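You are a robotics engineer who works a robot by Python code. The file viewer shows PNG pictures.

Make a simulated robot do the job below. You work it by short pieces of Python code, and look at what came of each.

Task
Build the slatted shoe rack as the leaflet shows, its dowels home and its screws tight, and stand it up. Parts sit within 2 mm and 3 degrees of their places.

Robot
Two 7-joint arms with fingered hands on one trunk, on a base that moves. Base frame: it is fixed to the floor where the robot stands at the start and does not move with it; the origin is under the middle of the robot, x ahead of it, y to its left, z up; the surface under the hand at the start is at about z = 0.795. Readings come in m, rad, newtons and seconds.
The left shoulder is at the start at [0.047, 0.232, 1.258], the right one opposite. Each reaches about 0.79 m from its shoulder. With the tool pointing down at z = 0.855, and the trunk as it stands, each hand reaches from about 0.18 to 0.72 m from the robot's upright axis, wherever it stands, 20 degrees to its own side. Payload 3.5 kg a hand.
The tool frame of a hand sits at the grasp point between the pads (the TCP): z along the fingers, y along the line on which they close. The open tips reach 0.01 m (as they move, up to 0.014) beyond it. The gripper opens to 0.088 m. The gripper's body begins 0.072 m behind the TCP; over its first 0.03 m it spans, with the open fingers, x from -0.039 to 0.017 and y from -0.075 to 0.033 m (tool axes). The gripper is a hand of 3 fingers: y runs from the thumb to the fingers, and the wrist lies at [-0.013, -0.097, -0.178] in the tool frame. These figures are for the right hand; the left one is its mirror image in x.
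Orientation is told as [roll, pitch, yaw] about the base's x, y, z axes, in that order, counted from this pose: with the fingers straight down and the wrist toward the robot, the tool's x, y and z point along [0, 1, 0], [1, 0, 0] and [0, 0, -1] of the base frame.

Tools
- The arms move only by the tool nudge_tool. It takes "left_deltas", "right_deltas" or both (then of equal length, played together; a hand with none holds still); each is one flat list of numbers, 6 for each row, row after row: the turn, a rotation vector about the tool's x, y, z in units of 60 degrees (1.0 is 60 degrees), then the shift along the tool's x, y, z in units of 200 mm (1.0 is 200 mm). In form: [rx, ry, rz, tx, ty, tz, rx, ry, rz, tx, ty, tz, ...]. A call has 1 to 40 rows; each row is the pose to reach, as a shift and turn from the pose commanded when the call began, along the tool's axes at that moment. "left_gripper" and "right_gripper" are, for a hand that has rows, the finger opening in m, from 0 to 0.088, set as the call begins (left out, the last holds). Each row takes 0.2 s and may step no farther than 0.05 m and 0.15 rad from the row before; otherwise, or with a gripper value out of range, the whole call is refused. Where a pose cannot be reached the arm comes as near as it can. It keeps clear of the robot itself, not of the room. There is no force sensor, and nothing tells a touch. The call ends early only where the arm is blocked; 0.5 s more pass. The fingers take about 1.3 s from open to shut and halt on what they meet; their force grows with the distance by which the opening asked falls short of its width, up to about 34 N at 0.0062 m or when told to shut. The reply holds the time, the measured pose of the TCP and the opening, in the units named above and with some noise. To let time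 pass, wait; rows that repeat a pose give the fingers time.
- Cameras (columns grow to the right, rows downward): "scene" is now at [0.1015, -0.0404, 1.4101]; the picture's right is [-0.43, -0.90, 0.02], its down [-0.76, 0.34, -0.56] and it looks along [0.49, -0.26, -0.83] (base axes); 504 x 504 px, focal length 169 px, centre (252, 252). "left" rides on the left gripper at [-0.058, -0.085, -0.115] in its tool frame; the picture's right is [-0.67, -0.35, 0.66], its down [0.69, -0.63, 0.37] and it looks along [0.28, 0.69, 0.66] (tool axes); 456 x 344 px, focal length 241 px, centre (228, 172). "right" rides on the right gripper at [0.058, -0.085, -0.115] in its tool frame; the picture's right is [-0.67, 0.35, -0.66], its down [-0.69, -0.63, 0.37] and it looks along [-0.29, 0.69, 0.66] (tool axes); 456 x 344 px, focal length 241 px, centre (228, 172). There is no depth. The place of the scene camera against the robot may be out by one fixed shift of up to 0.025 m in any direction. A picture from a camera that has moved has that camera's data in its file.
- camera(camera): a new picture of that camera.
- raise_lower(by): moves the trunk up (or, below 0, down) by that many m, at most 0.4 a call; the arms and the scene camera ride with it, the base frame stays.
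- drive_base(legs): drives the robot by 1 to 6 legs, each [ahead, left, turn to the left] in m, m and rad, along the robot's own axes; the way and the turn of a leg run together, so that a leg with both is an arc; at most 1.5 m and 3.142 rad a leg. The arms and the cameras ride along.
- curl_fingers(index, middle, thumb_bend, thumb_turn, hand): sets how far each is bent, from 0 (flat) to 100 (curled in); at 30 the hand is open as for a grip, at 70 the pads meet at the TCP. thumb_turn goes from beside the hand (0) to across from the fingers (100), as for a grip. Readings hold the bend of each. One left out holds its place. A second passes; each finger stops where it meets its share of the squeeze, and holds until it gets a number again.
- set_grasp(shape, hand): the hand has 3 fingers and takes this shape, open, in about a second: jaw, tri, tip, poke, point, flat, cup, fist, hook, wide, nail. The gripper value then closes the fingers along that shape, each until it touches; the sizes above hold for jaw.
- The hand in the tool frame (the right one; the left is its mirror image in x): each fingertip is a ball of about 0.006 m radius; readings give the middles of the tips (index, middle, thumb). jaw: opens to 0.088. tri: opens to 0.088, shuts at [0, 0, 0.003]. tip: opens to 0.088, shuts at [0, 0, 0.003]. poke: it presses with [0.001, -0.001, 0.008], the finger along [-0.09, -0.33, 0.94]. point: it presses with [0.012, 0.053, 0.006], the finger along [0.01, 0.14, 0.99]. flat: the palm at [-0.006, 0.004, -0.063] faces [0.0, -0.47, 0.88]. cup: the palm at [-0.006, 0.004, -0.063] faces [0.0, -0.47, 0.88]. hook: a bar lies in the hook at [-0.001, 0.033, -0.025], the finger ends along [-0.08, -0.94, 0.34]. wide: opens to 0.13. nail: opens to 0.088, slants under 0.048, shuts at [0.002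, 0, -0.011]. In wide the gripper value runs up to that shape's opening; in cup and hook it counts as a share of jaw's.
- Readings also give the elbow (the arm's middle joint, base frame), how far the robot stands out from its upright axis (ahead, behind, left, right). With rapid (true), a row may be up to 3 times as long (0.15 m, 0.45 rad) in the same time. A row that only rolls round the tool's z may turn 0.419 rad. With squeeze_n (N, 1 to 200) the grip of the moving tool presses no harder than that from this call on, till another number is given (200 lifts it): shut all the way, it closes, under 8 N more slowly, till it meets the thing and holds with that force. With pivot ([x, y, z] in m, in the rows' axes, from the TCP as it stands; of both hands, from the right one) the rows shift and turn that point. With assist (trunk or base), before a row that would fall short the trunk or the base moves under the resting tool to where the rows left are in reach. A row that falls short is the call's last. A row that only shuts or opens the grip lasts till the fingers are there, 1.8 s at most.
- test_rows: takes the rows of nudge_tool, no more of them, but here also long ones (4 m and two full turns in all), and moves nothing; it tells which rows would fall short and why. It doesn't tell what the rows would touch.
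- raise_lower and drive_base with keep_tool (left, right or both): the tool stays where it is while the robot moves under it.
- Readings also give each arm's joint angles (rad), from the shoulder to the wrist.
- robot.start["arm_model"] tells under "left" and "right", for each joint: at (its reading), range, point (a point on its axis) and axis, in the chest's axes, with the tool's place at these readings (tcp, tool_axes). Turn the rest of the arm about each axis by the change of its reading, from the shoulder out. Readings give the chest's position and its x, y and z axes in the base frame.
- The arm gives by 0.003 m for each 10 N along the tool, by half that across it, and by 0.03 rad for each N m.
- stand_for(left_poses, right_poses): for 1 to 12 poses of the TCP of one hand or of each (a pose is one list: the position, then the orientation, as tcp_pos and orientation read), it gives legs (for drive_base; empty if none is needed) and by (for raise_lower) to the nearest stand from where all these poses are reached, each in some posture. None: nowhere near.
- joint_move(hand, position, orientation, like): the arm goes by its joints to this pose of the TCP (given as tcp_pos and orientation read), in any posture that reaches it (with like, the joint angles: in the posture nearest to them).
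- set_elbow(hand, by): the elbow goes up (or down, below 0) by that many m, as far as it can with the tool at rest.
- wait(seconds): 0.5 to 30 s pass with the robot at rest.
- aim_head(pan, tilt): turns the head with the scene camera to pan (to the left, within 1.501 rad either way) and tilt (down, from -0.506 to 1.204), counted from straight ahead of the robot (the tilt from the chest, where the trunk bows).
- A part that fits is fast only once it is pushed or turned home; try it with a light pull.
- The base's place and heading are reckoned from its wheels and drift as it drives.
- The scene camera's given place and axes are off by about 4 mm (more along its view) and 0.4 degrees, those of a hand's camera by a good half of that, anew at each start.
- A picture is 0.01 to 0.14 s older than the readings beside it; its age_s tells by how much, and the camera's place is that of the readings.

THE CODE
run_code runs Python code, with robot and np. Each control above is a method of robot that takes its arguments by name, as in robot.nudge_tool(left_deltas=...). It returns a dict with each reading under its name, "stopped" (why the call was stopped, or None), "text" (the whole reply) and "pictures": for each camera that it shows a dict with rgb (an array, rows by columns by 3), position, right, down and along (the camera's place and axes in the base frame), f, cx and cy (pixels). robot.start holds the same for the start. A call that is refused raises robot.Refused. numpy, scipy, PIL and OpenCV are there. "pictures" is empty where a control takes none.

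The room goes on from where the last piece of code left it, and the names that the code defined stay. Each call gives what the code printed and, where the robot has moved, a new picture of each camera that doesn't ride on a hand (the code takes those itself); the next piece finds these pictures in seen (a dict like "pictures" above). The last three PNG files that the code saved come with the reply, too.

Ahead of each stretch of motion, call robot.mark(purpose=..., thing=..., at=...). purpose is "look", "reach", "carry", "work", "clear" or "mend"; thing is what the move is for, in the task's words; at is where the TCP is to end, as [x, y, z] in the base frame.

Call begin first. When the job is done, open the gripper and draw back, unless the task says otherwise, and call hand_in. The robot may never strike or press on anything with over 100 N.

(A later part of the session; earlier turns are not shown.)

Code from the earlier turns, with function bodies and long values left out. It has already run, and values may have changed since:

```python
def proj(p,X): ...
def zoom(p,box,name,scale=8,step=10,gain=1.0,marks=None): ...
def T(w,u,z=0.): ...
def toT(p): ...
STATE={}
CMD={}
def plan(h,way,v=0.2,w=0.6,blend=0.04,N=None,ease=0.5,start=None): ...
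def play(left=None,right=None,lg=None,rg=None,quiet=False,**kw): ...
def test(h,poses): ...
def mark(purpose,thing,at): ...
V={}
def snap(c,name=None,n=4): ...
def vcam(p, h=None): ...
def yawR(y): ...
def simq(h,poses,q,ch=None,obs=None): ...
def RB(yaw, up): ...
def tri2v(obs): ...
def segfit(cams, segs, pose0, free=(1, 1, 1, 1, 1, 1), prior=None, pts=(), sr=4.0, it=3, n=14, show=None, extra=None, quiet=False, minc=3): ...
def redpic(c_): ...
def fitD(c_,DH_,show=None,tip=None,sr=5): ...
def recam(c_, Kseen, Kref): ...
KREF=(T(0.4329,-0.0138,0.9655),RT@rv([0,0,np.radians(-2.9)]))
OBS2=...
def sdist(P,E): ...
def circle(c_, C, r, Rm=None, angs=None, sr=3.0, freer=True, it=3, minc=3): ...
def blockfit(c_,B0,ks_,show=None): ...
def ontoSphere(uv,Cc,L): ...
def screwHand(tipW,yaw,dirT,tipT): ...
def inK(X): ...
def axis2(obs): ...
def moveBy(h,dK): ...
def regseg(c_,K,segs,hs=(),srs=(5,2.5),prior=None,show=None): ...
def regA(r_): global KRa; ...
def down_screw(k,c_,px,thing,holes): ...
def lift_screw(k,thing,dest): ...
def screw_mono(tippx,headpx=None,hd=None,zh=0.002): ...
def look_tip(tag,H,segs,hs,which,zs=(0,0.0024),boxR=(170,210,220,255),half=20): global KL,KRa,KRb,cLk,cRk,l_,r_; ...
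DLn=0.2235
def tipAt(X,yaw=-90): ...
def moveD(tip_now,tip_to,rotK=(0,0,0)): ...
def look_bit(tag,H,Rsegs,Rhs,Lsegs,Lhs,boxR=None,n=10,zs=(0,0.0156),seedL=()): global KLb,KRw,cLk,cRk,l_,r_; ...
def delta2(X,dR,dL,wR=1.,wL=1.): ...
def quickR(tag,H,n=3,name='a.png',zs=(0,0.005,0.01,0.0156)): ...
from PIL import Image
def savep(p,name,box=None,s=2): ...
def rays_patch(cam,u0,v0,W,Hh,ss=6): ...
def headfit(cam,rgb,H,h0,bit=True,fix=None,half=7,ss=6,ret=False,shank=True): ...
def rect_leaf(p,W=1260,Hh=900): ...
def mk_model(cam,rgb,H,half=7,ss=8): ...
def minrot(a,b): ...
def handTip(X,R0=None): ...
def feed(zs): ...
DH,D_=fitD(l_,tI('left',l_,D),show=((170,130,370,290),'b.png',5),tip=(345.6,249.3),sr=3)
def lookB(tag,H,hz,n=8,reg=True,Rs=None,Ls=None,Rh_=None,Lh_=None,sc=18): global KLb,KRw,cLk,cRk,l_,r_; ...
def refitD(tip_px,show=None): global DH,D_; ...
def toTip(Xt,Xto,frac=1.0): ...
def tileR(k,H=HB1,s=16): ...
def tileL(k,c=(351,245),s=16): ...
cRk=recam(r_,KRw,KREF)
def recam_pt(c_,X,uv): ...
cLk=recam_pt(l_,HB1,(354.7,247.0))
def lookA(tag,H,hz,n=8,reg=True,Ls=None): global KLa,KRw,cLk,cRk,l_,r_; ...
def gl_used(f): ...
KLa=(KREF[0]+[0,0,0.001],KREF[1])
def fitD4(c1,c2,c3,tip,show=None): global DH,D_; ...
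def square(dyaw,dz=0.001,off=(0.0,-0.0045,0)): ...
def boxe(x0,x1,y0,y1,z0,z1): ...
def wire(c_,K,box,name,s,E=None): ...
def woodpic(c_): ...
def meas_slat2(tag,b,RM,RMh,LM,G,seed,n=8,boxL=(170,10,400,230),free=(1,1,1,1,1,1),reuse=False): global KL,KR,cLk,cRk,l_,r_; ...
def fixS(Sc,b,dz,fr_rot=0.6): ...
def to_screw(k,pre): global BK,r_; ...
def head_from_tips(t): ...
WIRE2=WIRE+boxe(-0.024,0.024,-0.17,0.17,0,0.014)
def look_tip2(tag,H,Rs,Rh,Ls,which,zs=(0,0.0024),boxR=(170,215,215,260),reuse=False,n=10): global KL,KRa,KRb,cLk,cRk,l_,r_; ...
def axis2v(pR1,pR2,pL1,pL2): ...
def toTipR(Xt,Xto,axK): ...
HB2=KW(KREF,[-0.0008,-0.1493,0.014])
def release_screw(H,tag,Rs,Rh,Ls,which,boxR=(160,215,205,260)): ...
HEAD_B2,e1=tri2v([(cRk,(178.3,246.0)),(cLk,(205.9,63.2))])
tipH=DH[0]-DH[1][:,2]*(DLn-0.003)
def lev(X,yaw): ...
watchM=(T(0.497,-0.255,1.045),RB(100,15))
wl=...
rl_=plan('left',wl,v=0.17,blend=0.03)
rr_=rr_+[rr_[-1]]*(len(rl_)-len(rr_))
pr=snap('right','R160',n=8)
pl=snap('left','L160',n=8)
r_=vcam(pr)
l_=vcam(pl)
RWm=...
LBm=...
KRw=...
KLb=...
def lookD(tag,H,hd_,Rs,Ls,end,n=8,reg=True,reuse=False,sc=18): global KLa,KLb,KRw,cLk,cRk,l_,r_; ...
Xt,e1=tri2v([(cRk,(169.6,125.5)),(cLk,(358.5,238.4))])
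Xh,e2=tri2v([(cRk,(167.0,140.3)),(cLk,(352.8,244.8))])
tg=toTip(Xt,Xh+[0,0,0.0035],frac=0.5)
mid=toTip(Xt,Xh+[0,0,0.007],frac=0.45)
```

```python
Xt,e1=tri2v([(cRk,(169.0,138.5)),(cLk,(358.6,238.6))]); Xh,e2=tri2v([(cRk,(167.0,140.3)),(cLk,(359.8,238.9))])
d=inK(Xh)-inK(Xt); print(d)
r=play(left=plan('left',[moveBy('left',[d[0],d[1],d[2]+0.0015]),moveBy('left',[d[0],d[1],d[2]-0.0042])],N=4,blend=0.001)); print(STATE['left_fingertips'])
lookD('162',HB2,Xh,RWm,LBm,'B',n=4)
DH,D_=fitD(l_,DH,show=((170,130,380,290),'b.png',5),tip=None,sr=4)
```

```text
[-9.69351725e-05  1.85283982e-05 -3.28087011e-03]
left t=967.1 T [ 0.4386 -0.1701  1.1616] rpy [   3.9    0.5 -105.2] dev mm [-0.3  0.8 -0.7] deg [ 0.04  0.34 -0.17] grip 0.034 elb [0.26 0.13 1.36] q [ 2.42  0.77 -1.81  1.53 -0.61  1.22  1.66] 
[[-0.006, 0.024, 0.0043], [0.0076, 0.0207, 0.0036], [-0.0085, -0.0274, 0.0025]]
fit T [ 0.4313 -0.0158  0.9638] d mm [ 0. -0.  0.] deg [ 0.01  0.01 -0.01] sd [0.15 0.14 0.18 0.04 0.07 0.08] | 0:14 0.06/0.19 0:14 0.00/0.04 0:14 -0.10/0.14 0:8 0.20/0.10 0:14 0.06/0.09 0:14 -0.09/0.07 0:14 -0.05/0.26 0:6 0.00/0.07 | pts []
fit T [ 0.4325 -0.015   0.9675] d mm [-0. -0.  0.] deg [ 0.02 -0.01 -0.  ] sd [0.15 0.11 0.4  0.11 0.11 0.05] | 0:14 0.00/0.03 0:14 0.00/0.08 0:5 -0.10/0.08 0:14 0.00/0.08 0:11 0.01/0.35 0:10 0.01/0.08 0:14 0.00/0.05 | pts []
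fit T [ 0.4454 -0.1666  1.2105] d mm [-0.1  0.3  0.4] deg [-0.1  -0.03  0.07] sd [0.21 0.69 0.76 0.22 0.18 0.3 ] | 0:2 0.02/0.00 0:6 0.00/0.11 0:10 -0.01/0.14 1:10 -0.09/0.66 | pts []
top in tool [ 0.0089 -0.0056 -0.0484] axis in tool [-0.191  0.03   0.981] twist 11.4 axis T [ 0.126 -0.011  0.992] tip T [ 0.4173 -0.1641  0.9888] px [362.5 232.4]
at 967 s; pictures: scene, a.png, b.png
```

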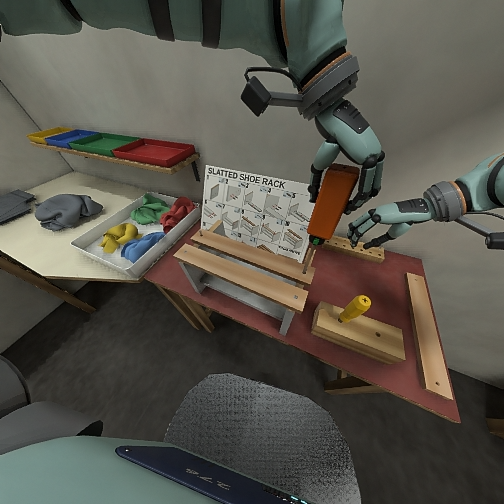

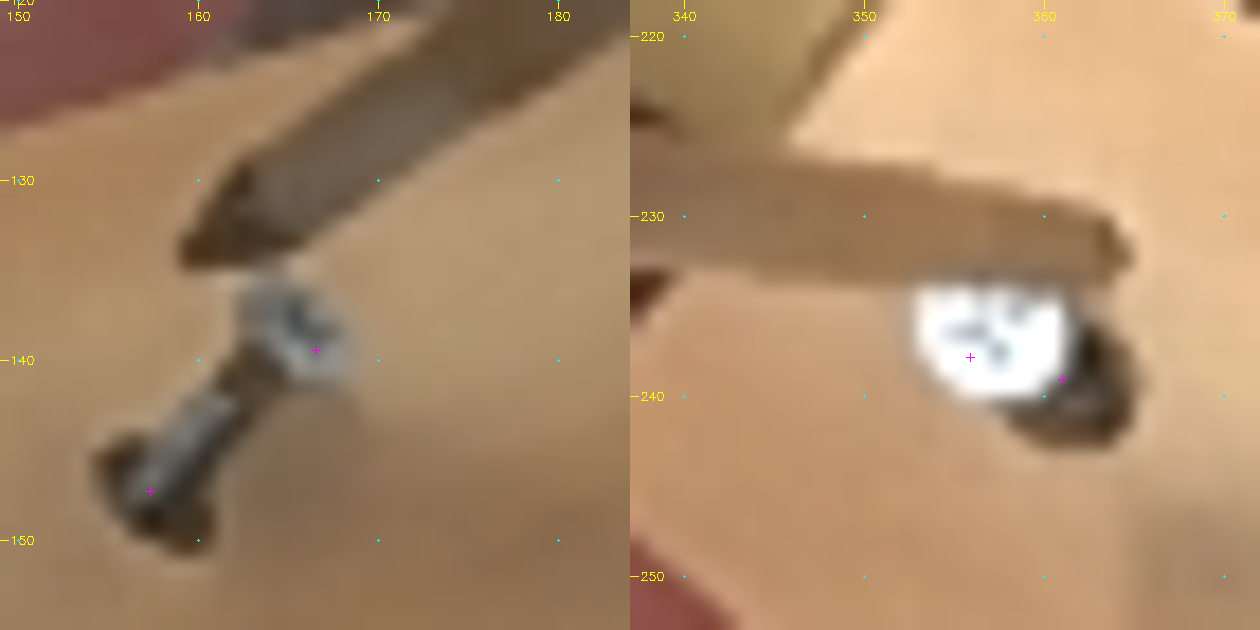

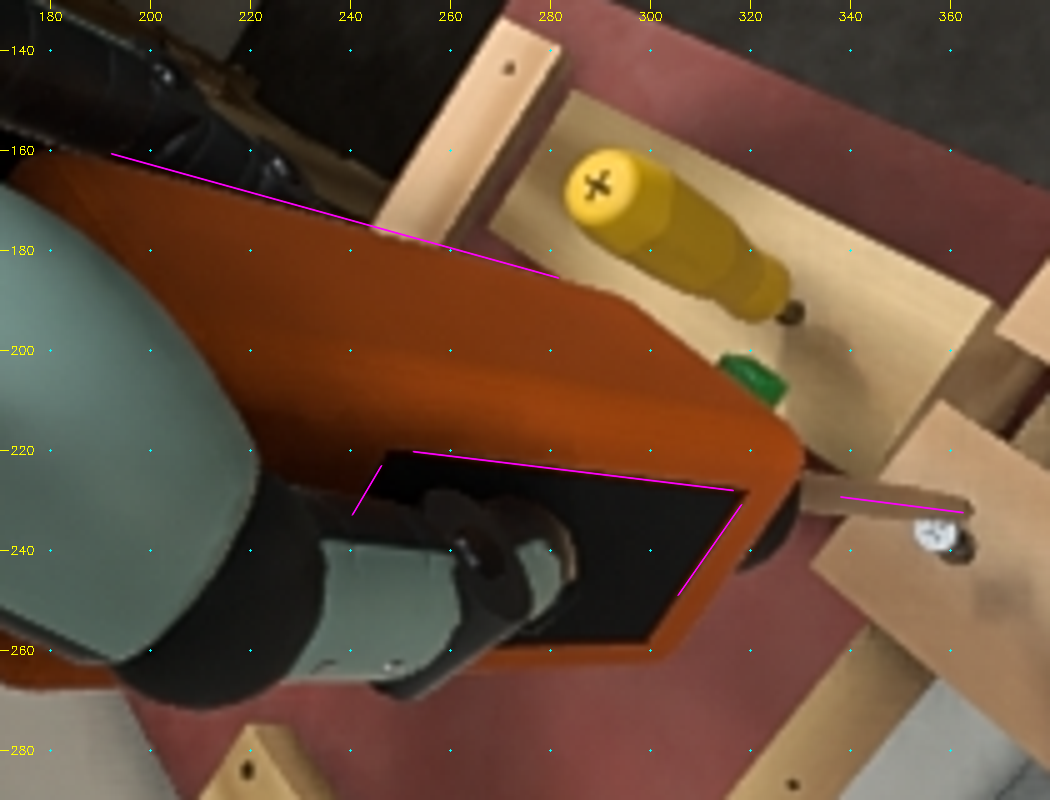

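```python
DH,D_=fitD(l_,DH,tip=(364.5,232.3),sr=3)
Xt,e1=tri2v([(cRk,(159.2,134.6)),(cLk,(364.5,232.3))]); Xh,e2=tri2v([(cRk,(165.2,138.0)),(cLk,(357.0,236.3))])
print('tip',inK(Xt).round(4),e1,'head',inK(Xh).round(4),e2)
tg=toTip(Xt,Xh+[0,0,0.0035],frac=1.0); mid=toTip(Xt,Xt+[0,0,0.009],frac=0.3)
mark('mend','screw of the middle slat at panel B',tg[0])
r=play(left=plan('left',[mid,toTip(Xt,Xh+[0,0,0.006],frac=0.9),tg],N=7,blend=0.002),squeeze_n=10); print(STATE['left_fingertips'])
lookD('163',HB2,Xh,RWm,LBm,'B')
```

```text
fit T [ 0.4459 -0.1683  1.2087] d mm [ 0.1 -0.2 -0.3] deg [ 0.06  0.02 -0.06] sd [0.14 0.48 0.58 0.12 0.1  0.23] | 0:2 -0.07/0.05 0:6 0.08/0.16 0:10 0.04/0.13 1:10 -0.05/0.62 | pts [[-0.2, -0.1]]
top in tool [ 0.0097 -0.0041 -0.0465] axis in tool [-0.201  0.021  0.979] twist 10.7 axis T [ 0.133 -0.022  0.991] tip T [ 0.4162 -0.1633  0.9873] px [364.3 232.2]
tip [-0.0095 -0.1473  0.0245] [[-0.2, -0.1], [-0.1, 0.2]] head [-0.0022 -0.1491  0.0288] [[0.0, 0.0], [0.0, -0.0]]
left t=969.1 T [ 0.4231 -0.1678  1.1714] rpy [  12.     1.4 -104.8] dev mm [ 0.1  1.4 -0.4] deg [ 0.17 -0.08  0.05] grip 0.0346 elb [0.24 0.15 1.38] q [ 2.49  0.86 -1.81  1.7  -0.63  1.04  1.75] 
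[[-0.006, 0.024, 0.0043], [0.0081, 0.02, 0.0029], [-0.0082, -0.0265, 0.0023]]
fit T [ 0.4315 -0.0159  0.9637] d mm [-0. -0.  0.] deg [0.   0.   0.01] sd [0.15 0.14 0.18 0.04 0.07 0.08] | 0:14 0.00/0.19 0:14 -0.00/0.00 0:14 -0.10/0.27 0:8 0.20/0.11 0:14 0.01/0.04 0:14 -0.00/0.07 0:14 0.01/0.27 0:6 0.01/0.09 | pts []
fit T [ 0.4332 -0.0138  0.967 ] d mm [-0.   0.  -0.1] deg [-0.02 -0.02  0.01] sd [0.14 0.13 0.45 0.1  0.11 0.06] | 0:14 -0.00/0.07 0:14 0.00/0.08 0:5 -0.00/0.05 0:14 0.00/0.07 0:9 0.11/0.58 0:8 0.01/0.09 0:14 0.01/0.06 | pts []
at 969 s; pictures: scene, a.png
```

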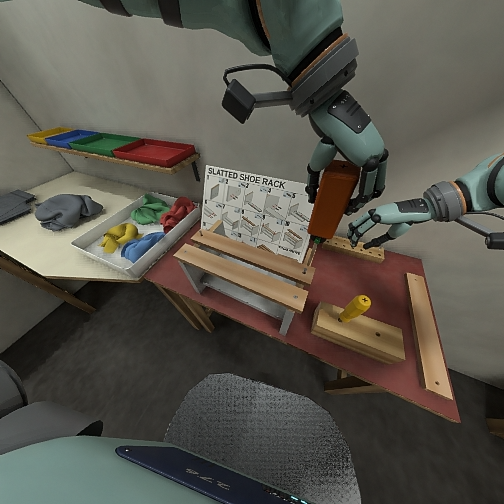

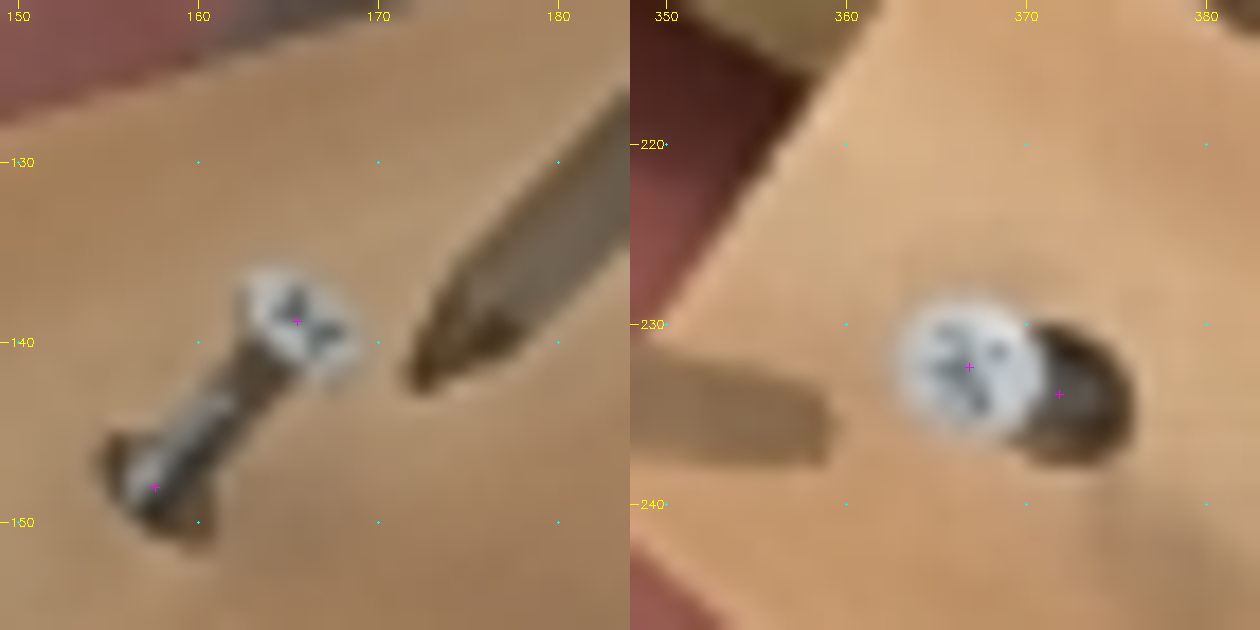

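```python
refitD((358.8,236.1),show=((170,130,380,290),'b.png',5))
Xt,e1=tri2v([(cRk,(171.8,142.7)),(cLk,(358.8,236.1))]); Xh,e2=tri2v([(cRk,(165.6,138.9)),(cLk,(366.8,232.4))])
print('tip',inK(Xt).round(4),e1,'head',inK(Xh).round(4),e2)
tg=toTip(Xt,Xh+[0,0,0.003],frac=1.0)
r=play(left=plan('left',[toTip(Xt,(Xt+Xh)/2*[1,1,0]+[0,0,Xh[2]+0.0045],frac=0.5),tg],N=4,blend=0.002)); print(STATE['left_fingertips'])
lookD('164',HB2,Xh,RWm,LBm,'B')
```

```text
fit T [ 0.4213 -0.1643  1.2189] d mm [-0.   0.1  0.1] deg [-0.03 -0.02  0.01] sd [0.24 0.49 0.54 0.15 0.13 0.27] | 0:3 0.01/0.00 0:6 0.01/0.08 0:10 0.04/0.16 1:10 0.20/0.79 | pts [[-0.2, 0.3]]
top in tool [ 0.0073 -0.0042 -0.047 ] axis in tool [-0.157  0.024  0.987] twist 13.1 axis T [-0.05   0.013  0.999] tip T [ 0.4325 -0.1671  0.9957] px [358.6 236.4]
tip [ 0.0052 -0.1516  0.0334] [[-0.2, -0.1], [-0.1, 0.2]] head [-0.0021 -0.1491  0.0288] [[-0.1, -0.0], [-0.0, 0.1]]
left t=970.4 T [ 0.4241 -0.1688  1.169 ] rpy [   8.9    1.1 -105. ] dev mm [-0.3 -0.2 -1.4] deg [-0.03  0.13 -0.11] grip 0.0346 elb [0.25 0.15 1.37] q [ 2.47  0.84 -1.8   1.66 -0.62  1.11  1.73] 
[[-0.006, 0.024, 0.0043], [0.0081, 0.02, 0.0029], [-0.0082, -0.0265, 0.0023]]
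fit T [ 0.4315 -0.0158  0.9636] d mm [ 0. -0.  0.] deg [ 0.01 -0.01 -0.02] sd [0.15 0.14 0.18 0.04 0.07 0.08] | 0:14 0.01/0.07 0:14 -0.00/0.03 0:14 -0.16/0.23 0:8 0.19/0.09 0:14 0.04/0.06 0:14 -0.01/0.06 0:14 -0.01/0.25 0:6 0.01/0.08 | pts []
fit T [ 0.4325 -0.015   0.9668] d mm [0.  0.  0.1] deg [ 0.02  0.04 -0.02] sd [0.14 0.17 0.55 0.11 0.12 0.06] | 0:14 0.00/0.05 0:14 -0.00/0.05 0:5 -0.09/0.06 0:14 0.00/0.07 0:10 -0.25/0.67 0:10 0.05/0.10 0:14 -0.00/0.07 | pts []
at 970 s; pictures: scene, b.png, a.png
```

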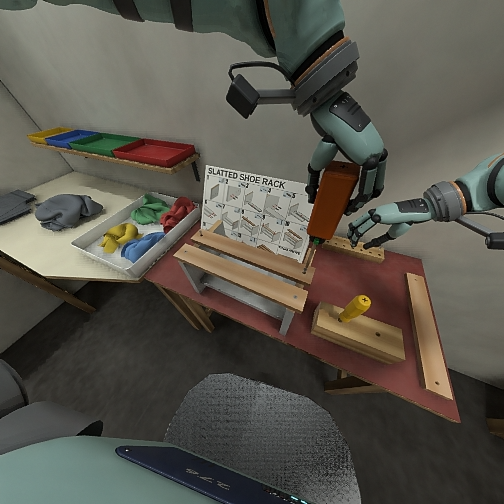

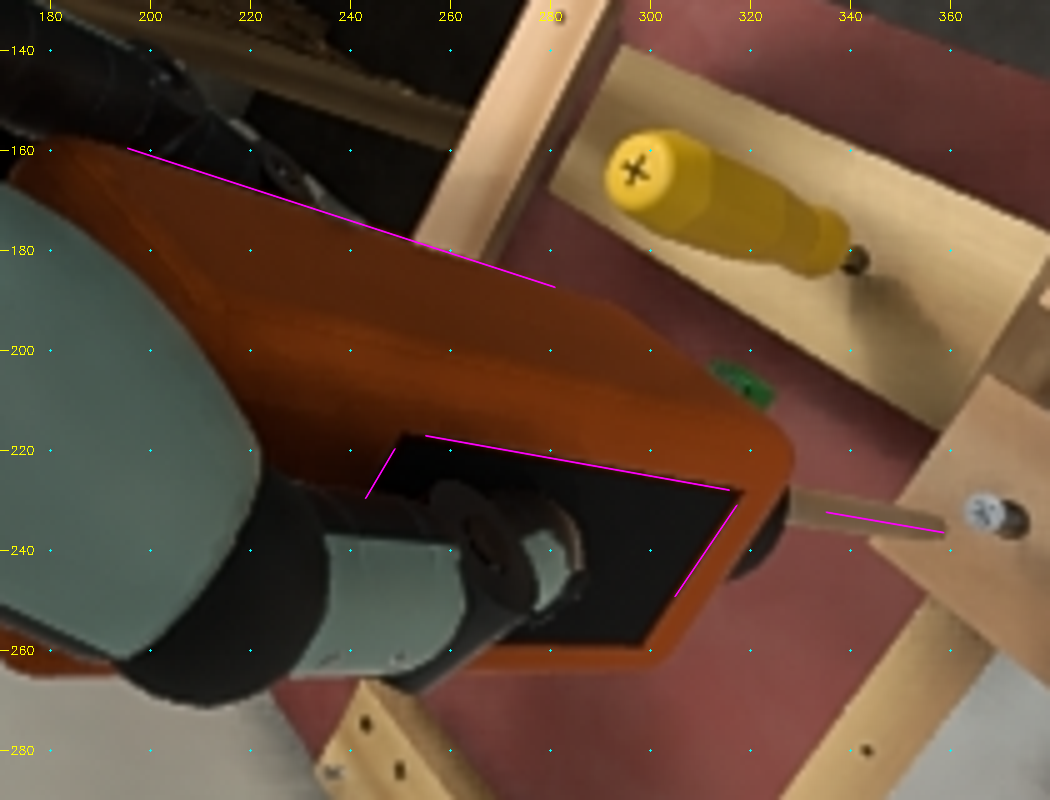

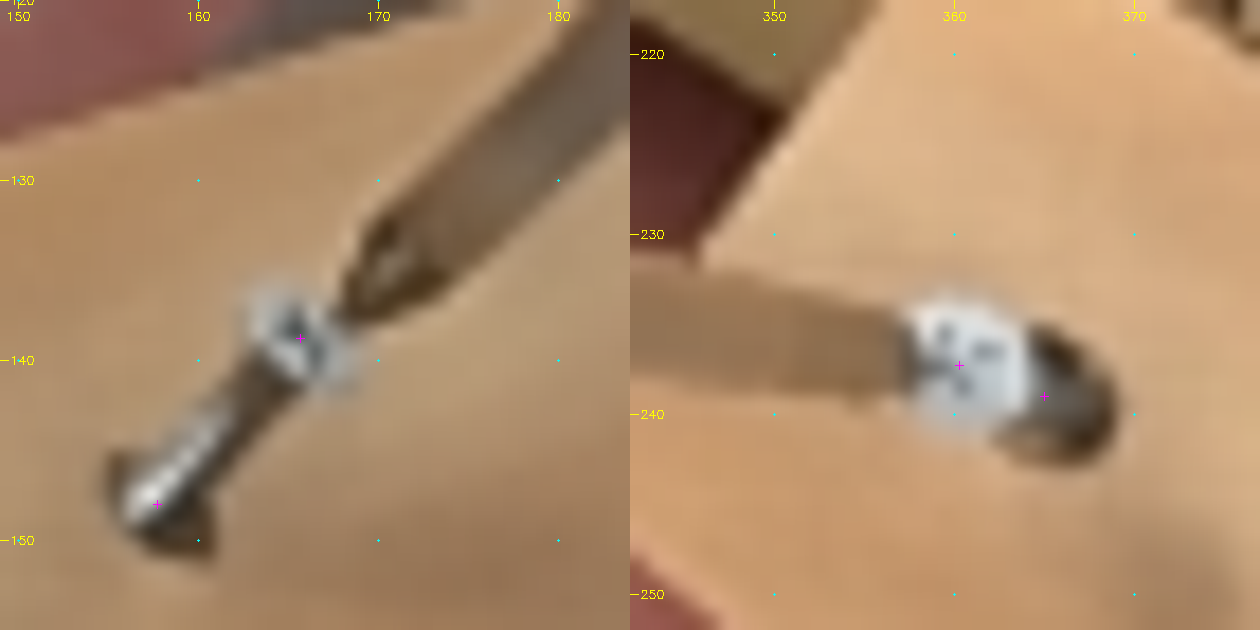

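```python
Xt,e1=tri2v([(cRk,(167.8,138.0)),(cLk,(358.1,237.0))]); Xh,e2=tri2v([(cRk,(165.7,138.9)),(cLk,(360.4,237.3))])
d=inK(Xh)-inK(Xt); print(d,e1,e2)
r=play(left=plan('left',[moveBy('left',[d[0],d[1],d[2]+0.0015]),moveBy('left',[d[0],d[1],d[2]-0.0025])],N=4,blend=0.0007)); print(STATE['left_fingertips'])
lookD('165',HB2,Xh,RWm,LBm,'B',n=6)
```

```text
[-0.00076621  0.00081454 -0.00315588] [[-0.2, -0.1], [-0.1, 0.2]] [[-0.0, -0.0], [-0.0, 0.0]]
left t=971.4 T [ 0.4216 -0.1661  1.166 ] rpy [   9.     1.1 -104.9] dev mm [-2.1  1.6  1.3] deg [-0.06  0.02  0.  ] grip 0.0347 elb [0.24 0.15 1.37] q [ 2.46  0.84 -1.81  1.67 -0.62  1.09  1.73] 
[[-0.006, 0.024, 0.0043], [0.0081, 0.02, 0.0029], [-0.0082, -0.0265, 0.0023]]
fit T [ 0.4314 -0.0159  0.9638] d mm [-0. -0.  0.] deg [-0.   -0.01 -0.  ] sd [0.15 0.14 0.18 0.04 0.07 0.08] | 0:14 -0.10/0.13 0:14 0.00/0.03 0:14 -0.20/0.27 0:8 0.20/0.08 0:14 -0.00/0.06 0:14 -0.00/0.06 0:14 0.00/0.19 0:6 0.10/0.07 | pts []
fit T [ 0.4318 -0.0133  0.9672] d mm [-0. -0.  0.] deg [ 0.01 -0.01  0.  ] sd [0.14 0.14 0.46 0.1  0.11 0.06] | 0:14 0.00/0.04 0:14 0.05/0.05 0:5 -0.09/0.05 0:14 0.01/0.08 0:11 0.10/0.67 0:10 -0.00/0.07 0:14 -0.01/0.06 | pts []
at 971 s; pictures: scene, a.png
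```

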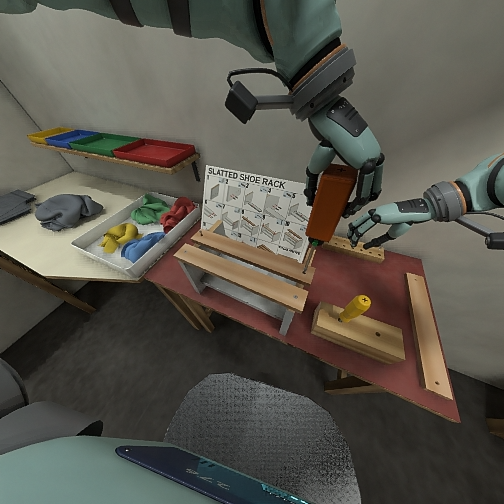

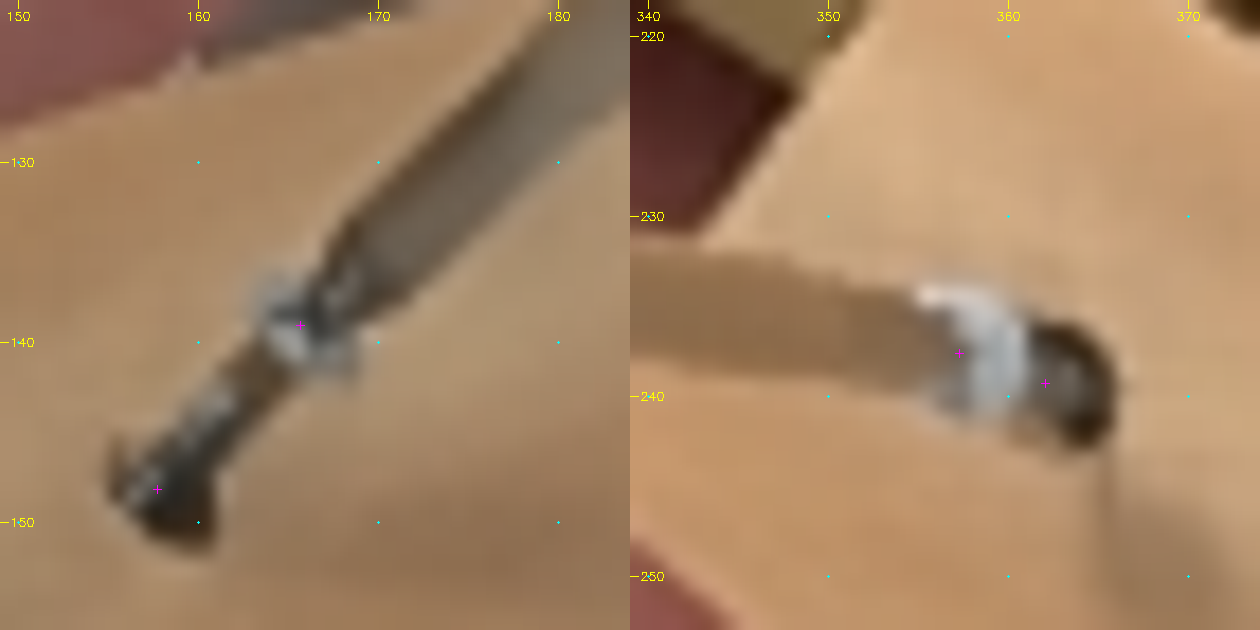

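```python
mark('work','screw of the middle slat at panel B',moveBy('left',[0,0,-0.025])[0])
r=play(left=[moveBy('left',[0.0005*i,0,-0.001*i]) for i in (1,2,3)]); print(STATE['left_fingertips'])
snap('right','R166',n=2)
zs=[0,0.0015,0.003,0.0045]+list(0.0045+0.00028*np.arange(1,15))
r=play(left=feed(zs),squeeze_n=15); print(STATE['left_fingertips'])
lookD('167',HB2,HB2+[0,0,0.005],RWm,LBm,'B',n=1,reg=False)
uR=proj(cRk,HB2).astype(int); zoom(V['R166'],(uR[0]-8,uR[1]-27,uR[0]+27,uR[1]+8),'b.png',scale=12)
```

```text
left t=972.3 T [ 0.4251 -0.1663  1.1637] rpy [   8.9    1.1 -104.9] dev mm [-0.1  1.5  2. ] deg [-0.03  0.13  0.  ] grip 0.0349 elb [0.25 0.15 1.37] q [ 2.46  0.84 -1.81  1.66 -0.62  1.09  1.73] 
[[-0.006, 0.024, 0.0043], [0.0081, 0.02, 0.0029], [-0.0099, -0.027, 0.0023]]
left t=976.5 T [ 0.4245 -0.1676  1.1577] rpy [   9.1    1.1 -104.6] dev mm [-0.7  0.1  4.4] deg [-0.08 -0.04  0.34] grip 0.0337 elb [0.25 0.15 1.37] q [ 2.45  0.84 -1.81  1.68 -0.63  1.07  1.74] 
[[-0.004, 0.0228, 0.0043], [0.0089, 0.0169, 0.0023], [-0.018, -0.023, 0.0017]]
at 978 s; pictures: scene, a.png, b.png
```

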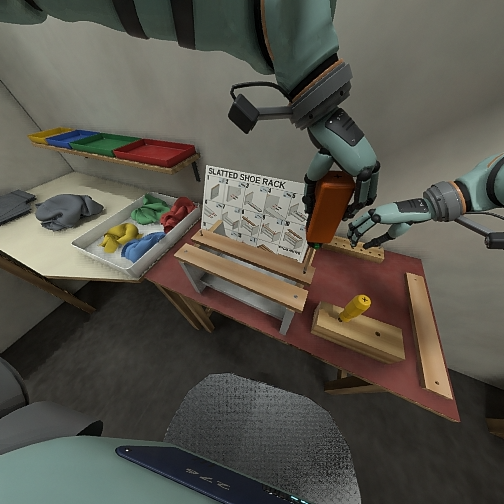

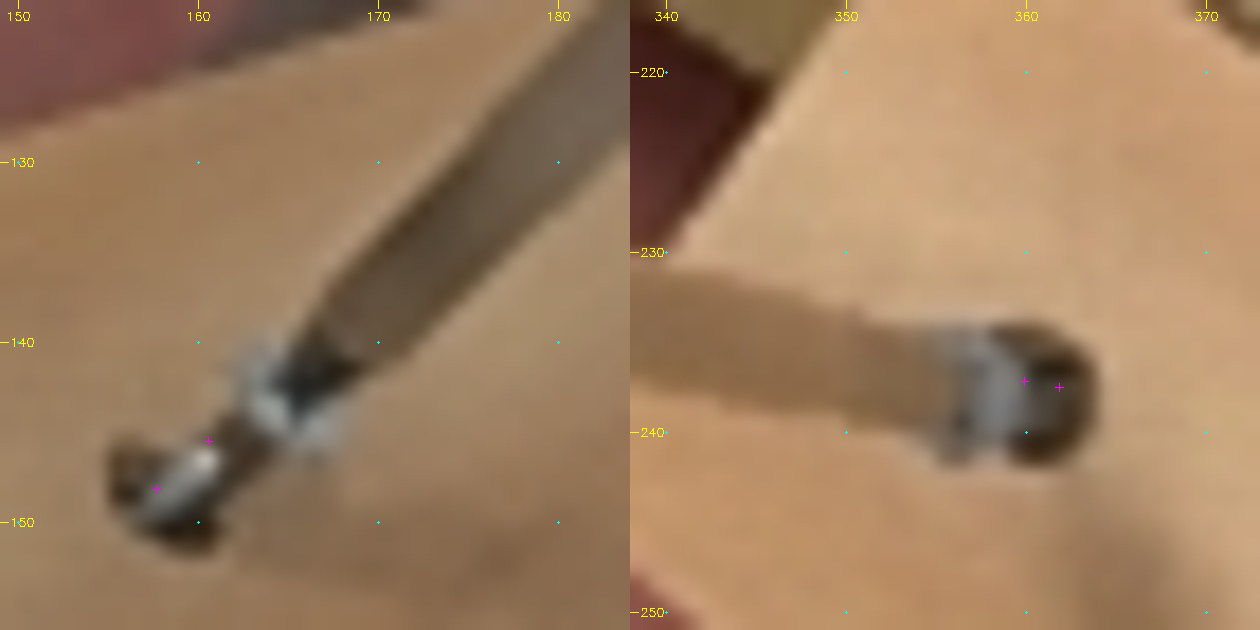

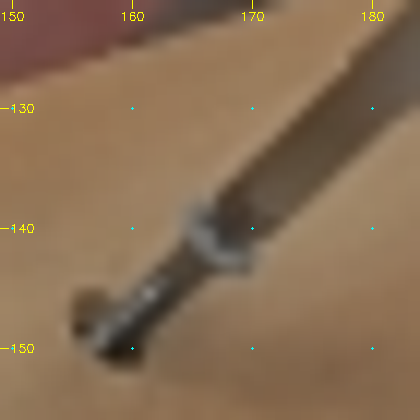

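```python
lookD('168',HB2,HB2+[0,0,0.01],RWm,LBm,'B',n=4)
zoom(l_,(170,130,380,290),'b.png',scale=5,gain=1.6,step=20); savep(r_,'c.png')
```

```text
fit T [ 0.4323 -0.0151  0.964 ] d mm [ 0. -0.  0.] deg [ 0.   -0.02 -0.02] sd [0.15 0.14 0.18 0.04 0.07 0.08] | 0:14 0.01/0.13 0:14 0.00/0.03 0:14 -0.14/0.24 0:8 0.11/0.09 0:14 0.09/0.05 0:14 -0.10/0.05 0:14 -0.09/0.31 0:6 0.05/0.05 | pts []
fit T [ 0.4332 -0.0147  0.9683] d mm [-0.   0.1  0.2] deg [-0.01  0.01 -0.02] sd [0.14 0.15 0.5  0.1  0.11 0.06] | 0:14 -0.01/0.03 0:14 -0.01/0.09 0:5 -0.09/0.04 0:14 0.01/0.07 0:11 -0.01/0.68 0:11 0.10/0.13 0:14 0.00/0.07 | pts []
at 981 s; pictures: a.png, b.png, c.png
```

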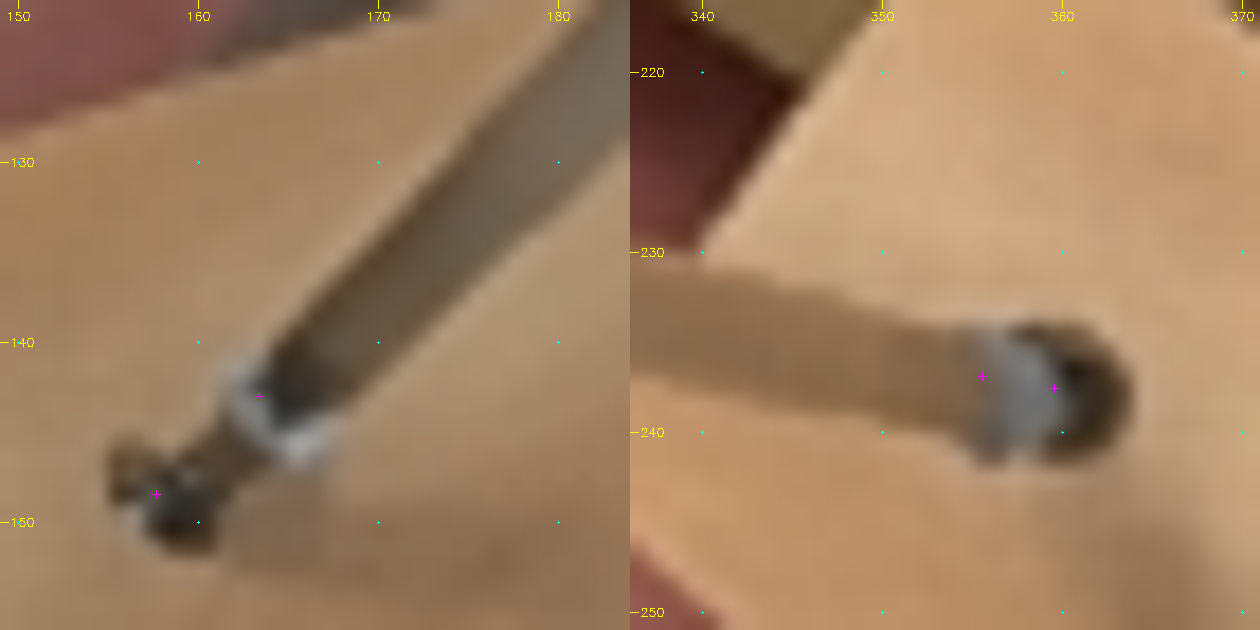

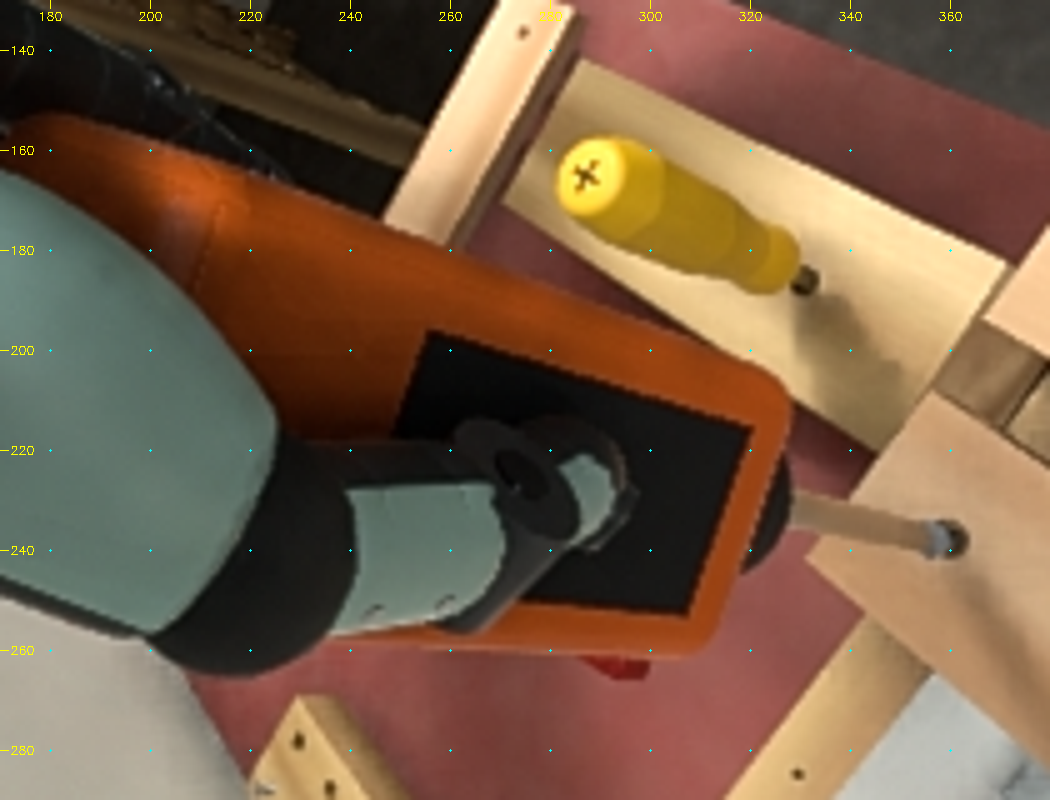

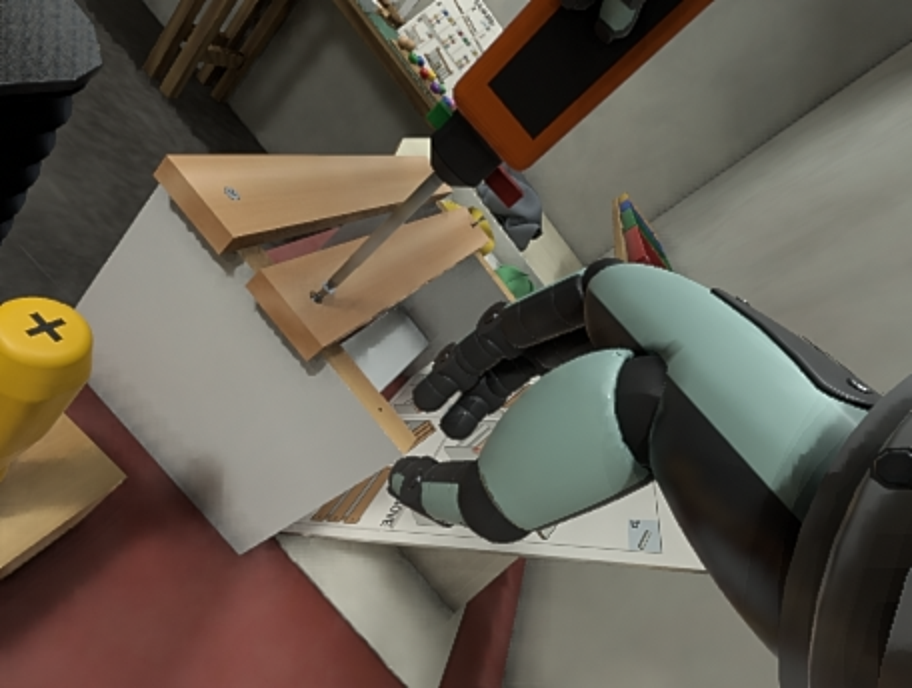

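```python
r=play(left=plan('left',[moveBy('left',[0,0,0.0028])],N=1,ease=0.)); print(STATE['left_fingertips'])
pl=snap('left','L169',n=3); l_=vcam(pl); zoom(l_,(170,130,380,290),'b.png',scale=5,gain=1.6,step=20)
```

```text
left t=981.9 T [ 0.4228 -0.1663  1.1571] rpy [   8.9    1.1 -104.6] dev mm [-2.4  1.5  1. ] deg [-0.05  0.07  0.35] grip 0.034 elb [0.25 0.15 1.37] q [ 2.45  0.84 -1.81  1.68 -0.63  1.07  1.74] 
[[-0.0057, 0.0228, 0.0026], [0.0089, 0.0169, 0.0023], [-0.0174, -0.0247, 0.0008]]
at 982 s; pictures: scene, b.png
```

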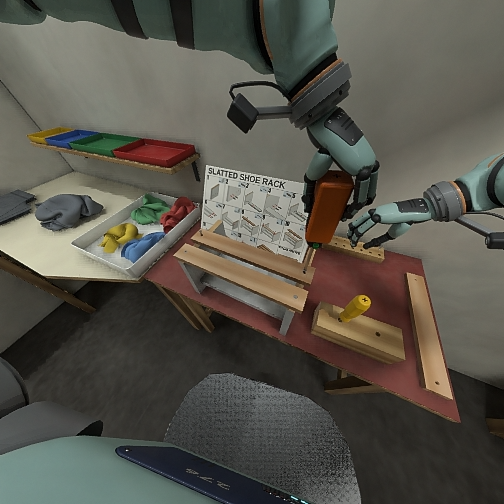

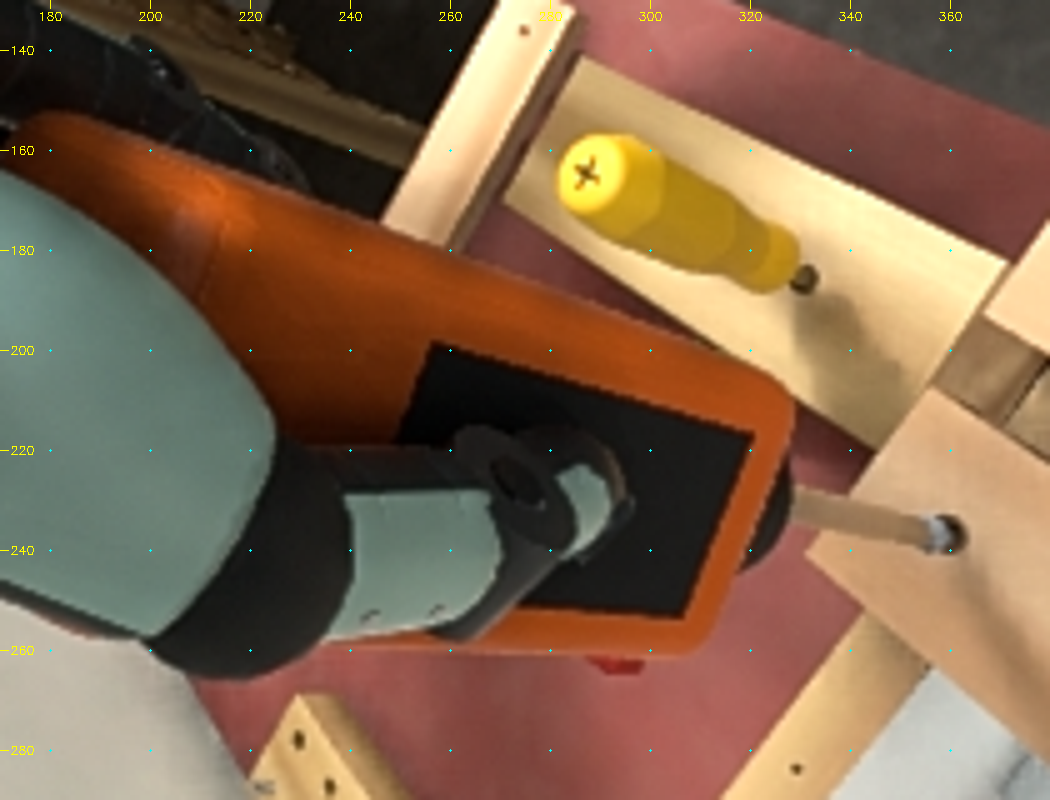

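```python
fitD4((256.4,198.2),(320.8,217.0),(306.4,253.2),(356.3,237.0))
tg=square(30,dz=0.001); print(toT(tg[0]))
rows=[CMD['left']]+plan('left',[tg],N=6); test('left',rows)
mark('mend','grip on the power driver',tg[0])
r=play(left=rows,squeeze_n=2.5); print(STATE['left_fingertips'],STATE['left_bend'])
lookD('170',HB2,HB2+[0,0,0.01],RWm,LBm,'B',n=3,reg=False)
zoom(l_,(170,130,380,290),'b.png',scale=5,gain=1.6,step=20)
```

```text
fit T [ 0.4182 -0.1606  1.2067] d mm [ 0. -0. -0.] deg [-0.01  0.   -0.02] sd [0.16 0.46 0.51 0.13 0.09 0.15] | 0:4 -0.03/0.08 0:6 -0.01/0.04 0:10 -0.01/0.03 1:10 0.01/0.38 | pts [[0.0, -0.2]]
top in tool [ 0.0018 -0.0053 -0.0498] axis in tool [-0.124  0.031  0.992] twist 26.8 axis T [-0.027  0.018  0.999] tip T [ 0.4241 -0.1647  0.9833] px [356.3 236.8]
[ 0.42530917 -0.16907251  1.15719846]
every row is in reach
left fingertips at the last pose, as now bent (base frame): [[0.35, -0.308, 1.154], [0.365, -0.303, 1.155], [0.341, -0.26, 1.156]]
left t=983.6 T [ 0.4237 -0.1705  1.1573] rpy [  0.2   0.  -75.3] dev mm [-1.7 -1.4  0.1] deg [ 0.04 -0.17 -0.28] grip 0.0362 elb [0.22 0.14 1.4 ] q [ 2.63  0.83 -2.01  1.78 -0.5   0.81  2.29] 
[[-0.006, 0.0222, 0.004], [0.0064, 0.022, 0.0035], [-0.001, -0.0292, 0.0028]] [55.0, 56.0, 51.0, 99.0]
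at 984 s; pictures: scene, a.png, b.png
```

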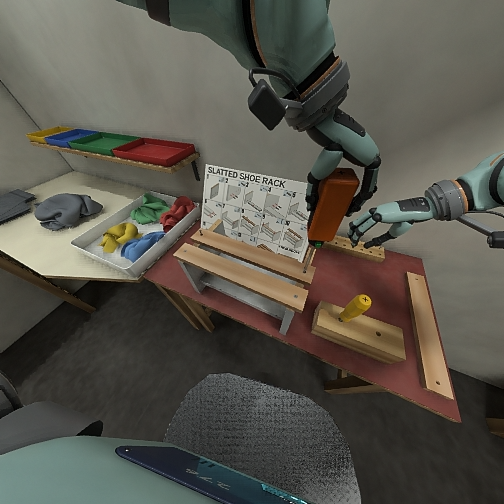

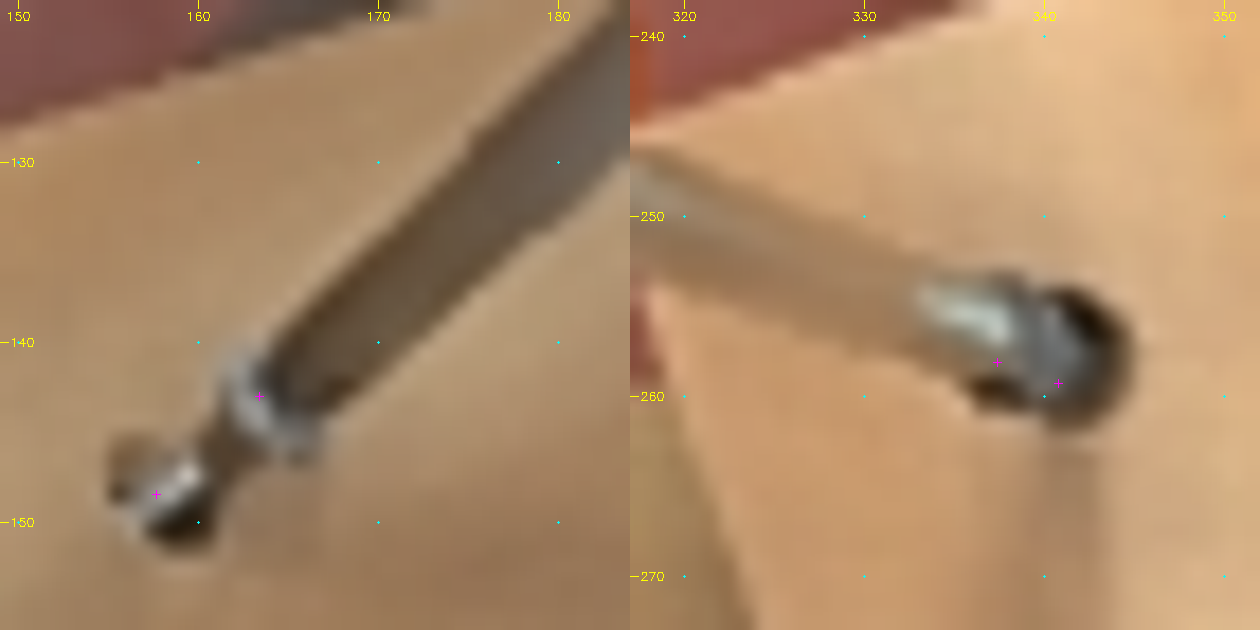

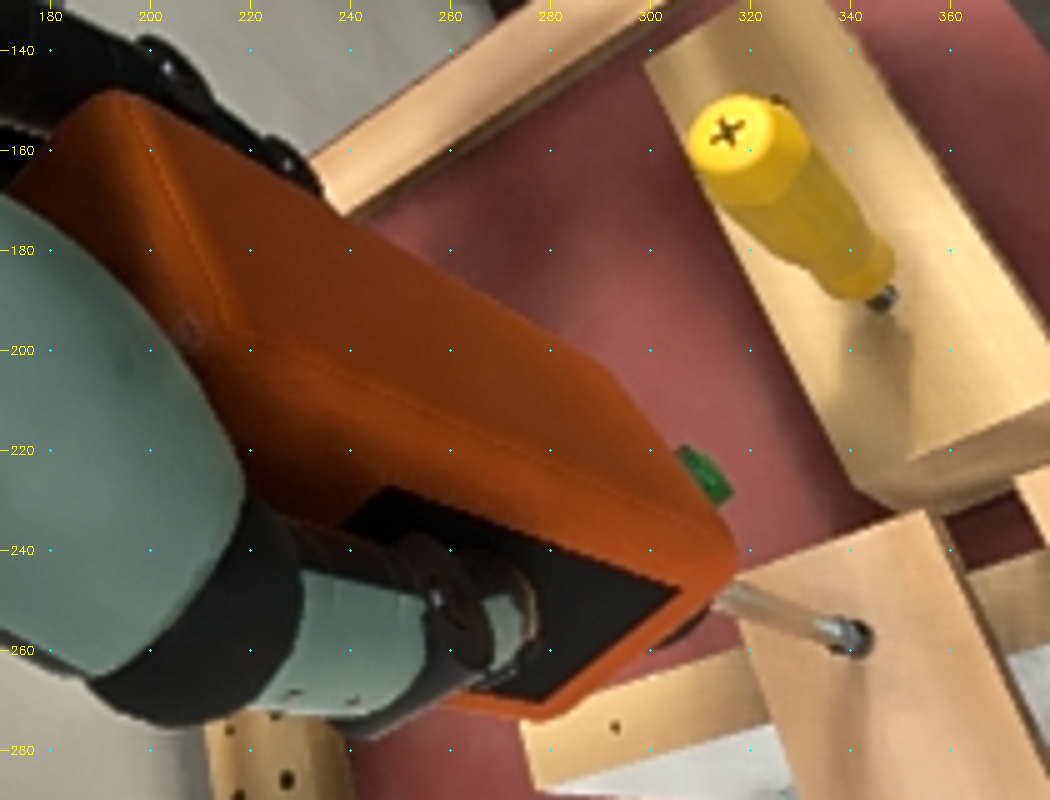

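```python
mark('work','screw of the middle slat at panel B',moveBy('left',[0,0,-0.025])[0])
zs=[0,0.002,0.004,0.0058]+list(0.0058+0.00026*np.arange(1,33))
r=play(left=feed(zs),squeeze_n=15); print(STATE['left_fingertips'])
lookD('171',HB2,HB2+[0,0,0.003],RWm,LBm,'B',n=1,reg=False)
zoom(l_,(170,130,380,290),'b.png',scale=5,gain=1.6,step=20)
```

```text
left t=991.1 T [ 0.4256 -0.169   1.1505] rpy [  0.5  -0.5 -74.7] dev mm [0.3 0.  7.4] deg [-0.32 -0.56  0.35] grip 0.0343 elb [0.22 0.13 1.4 ] q [ 2.63  0.83 -2.02  1.79 -0.5   0.77  2.31] 
[[-0.0035, 0.024, 0.0024], [0.0091, 0.018, 0.0016], [-0.0184, -0.0245, 0.0003]]
at 992 s; pictures: scene, a.png, b.png
```

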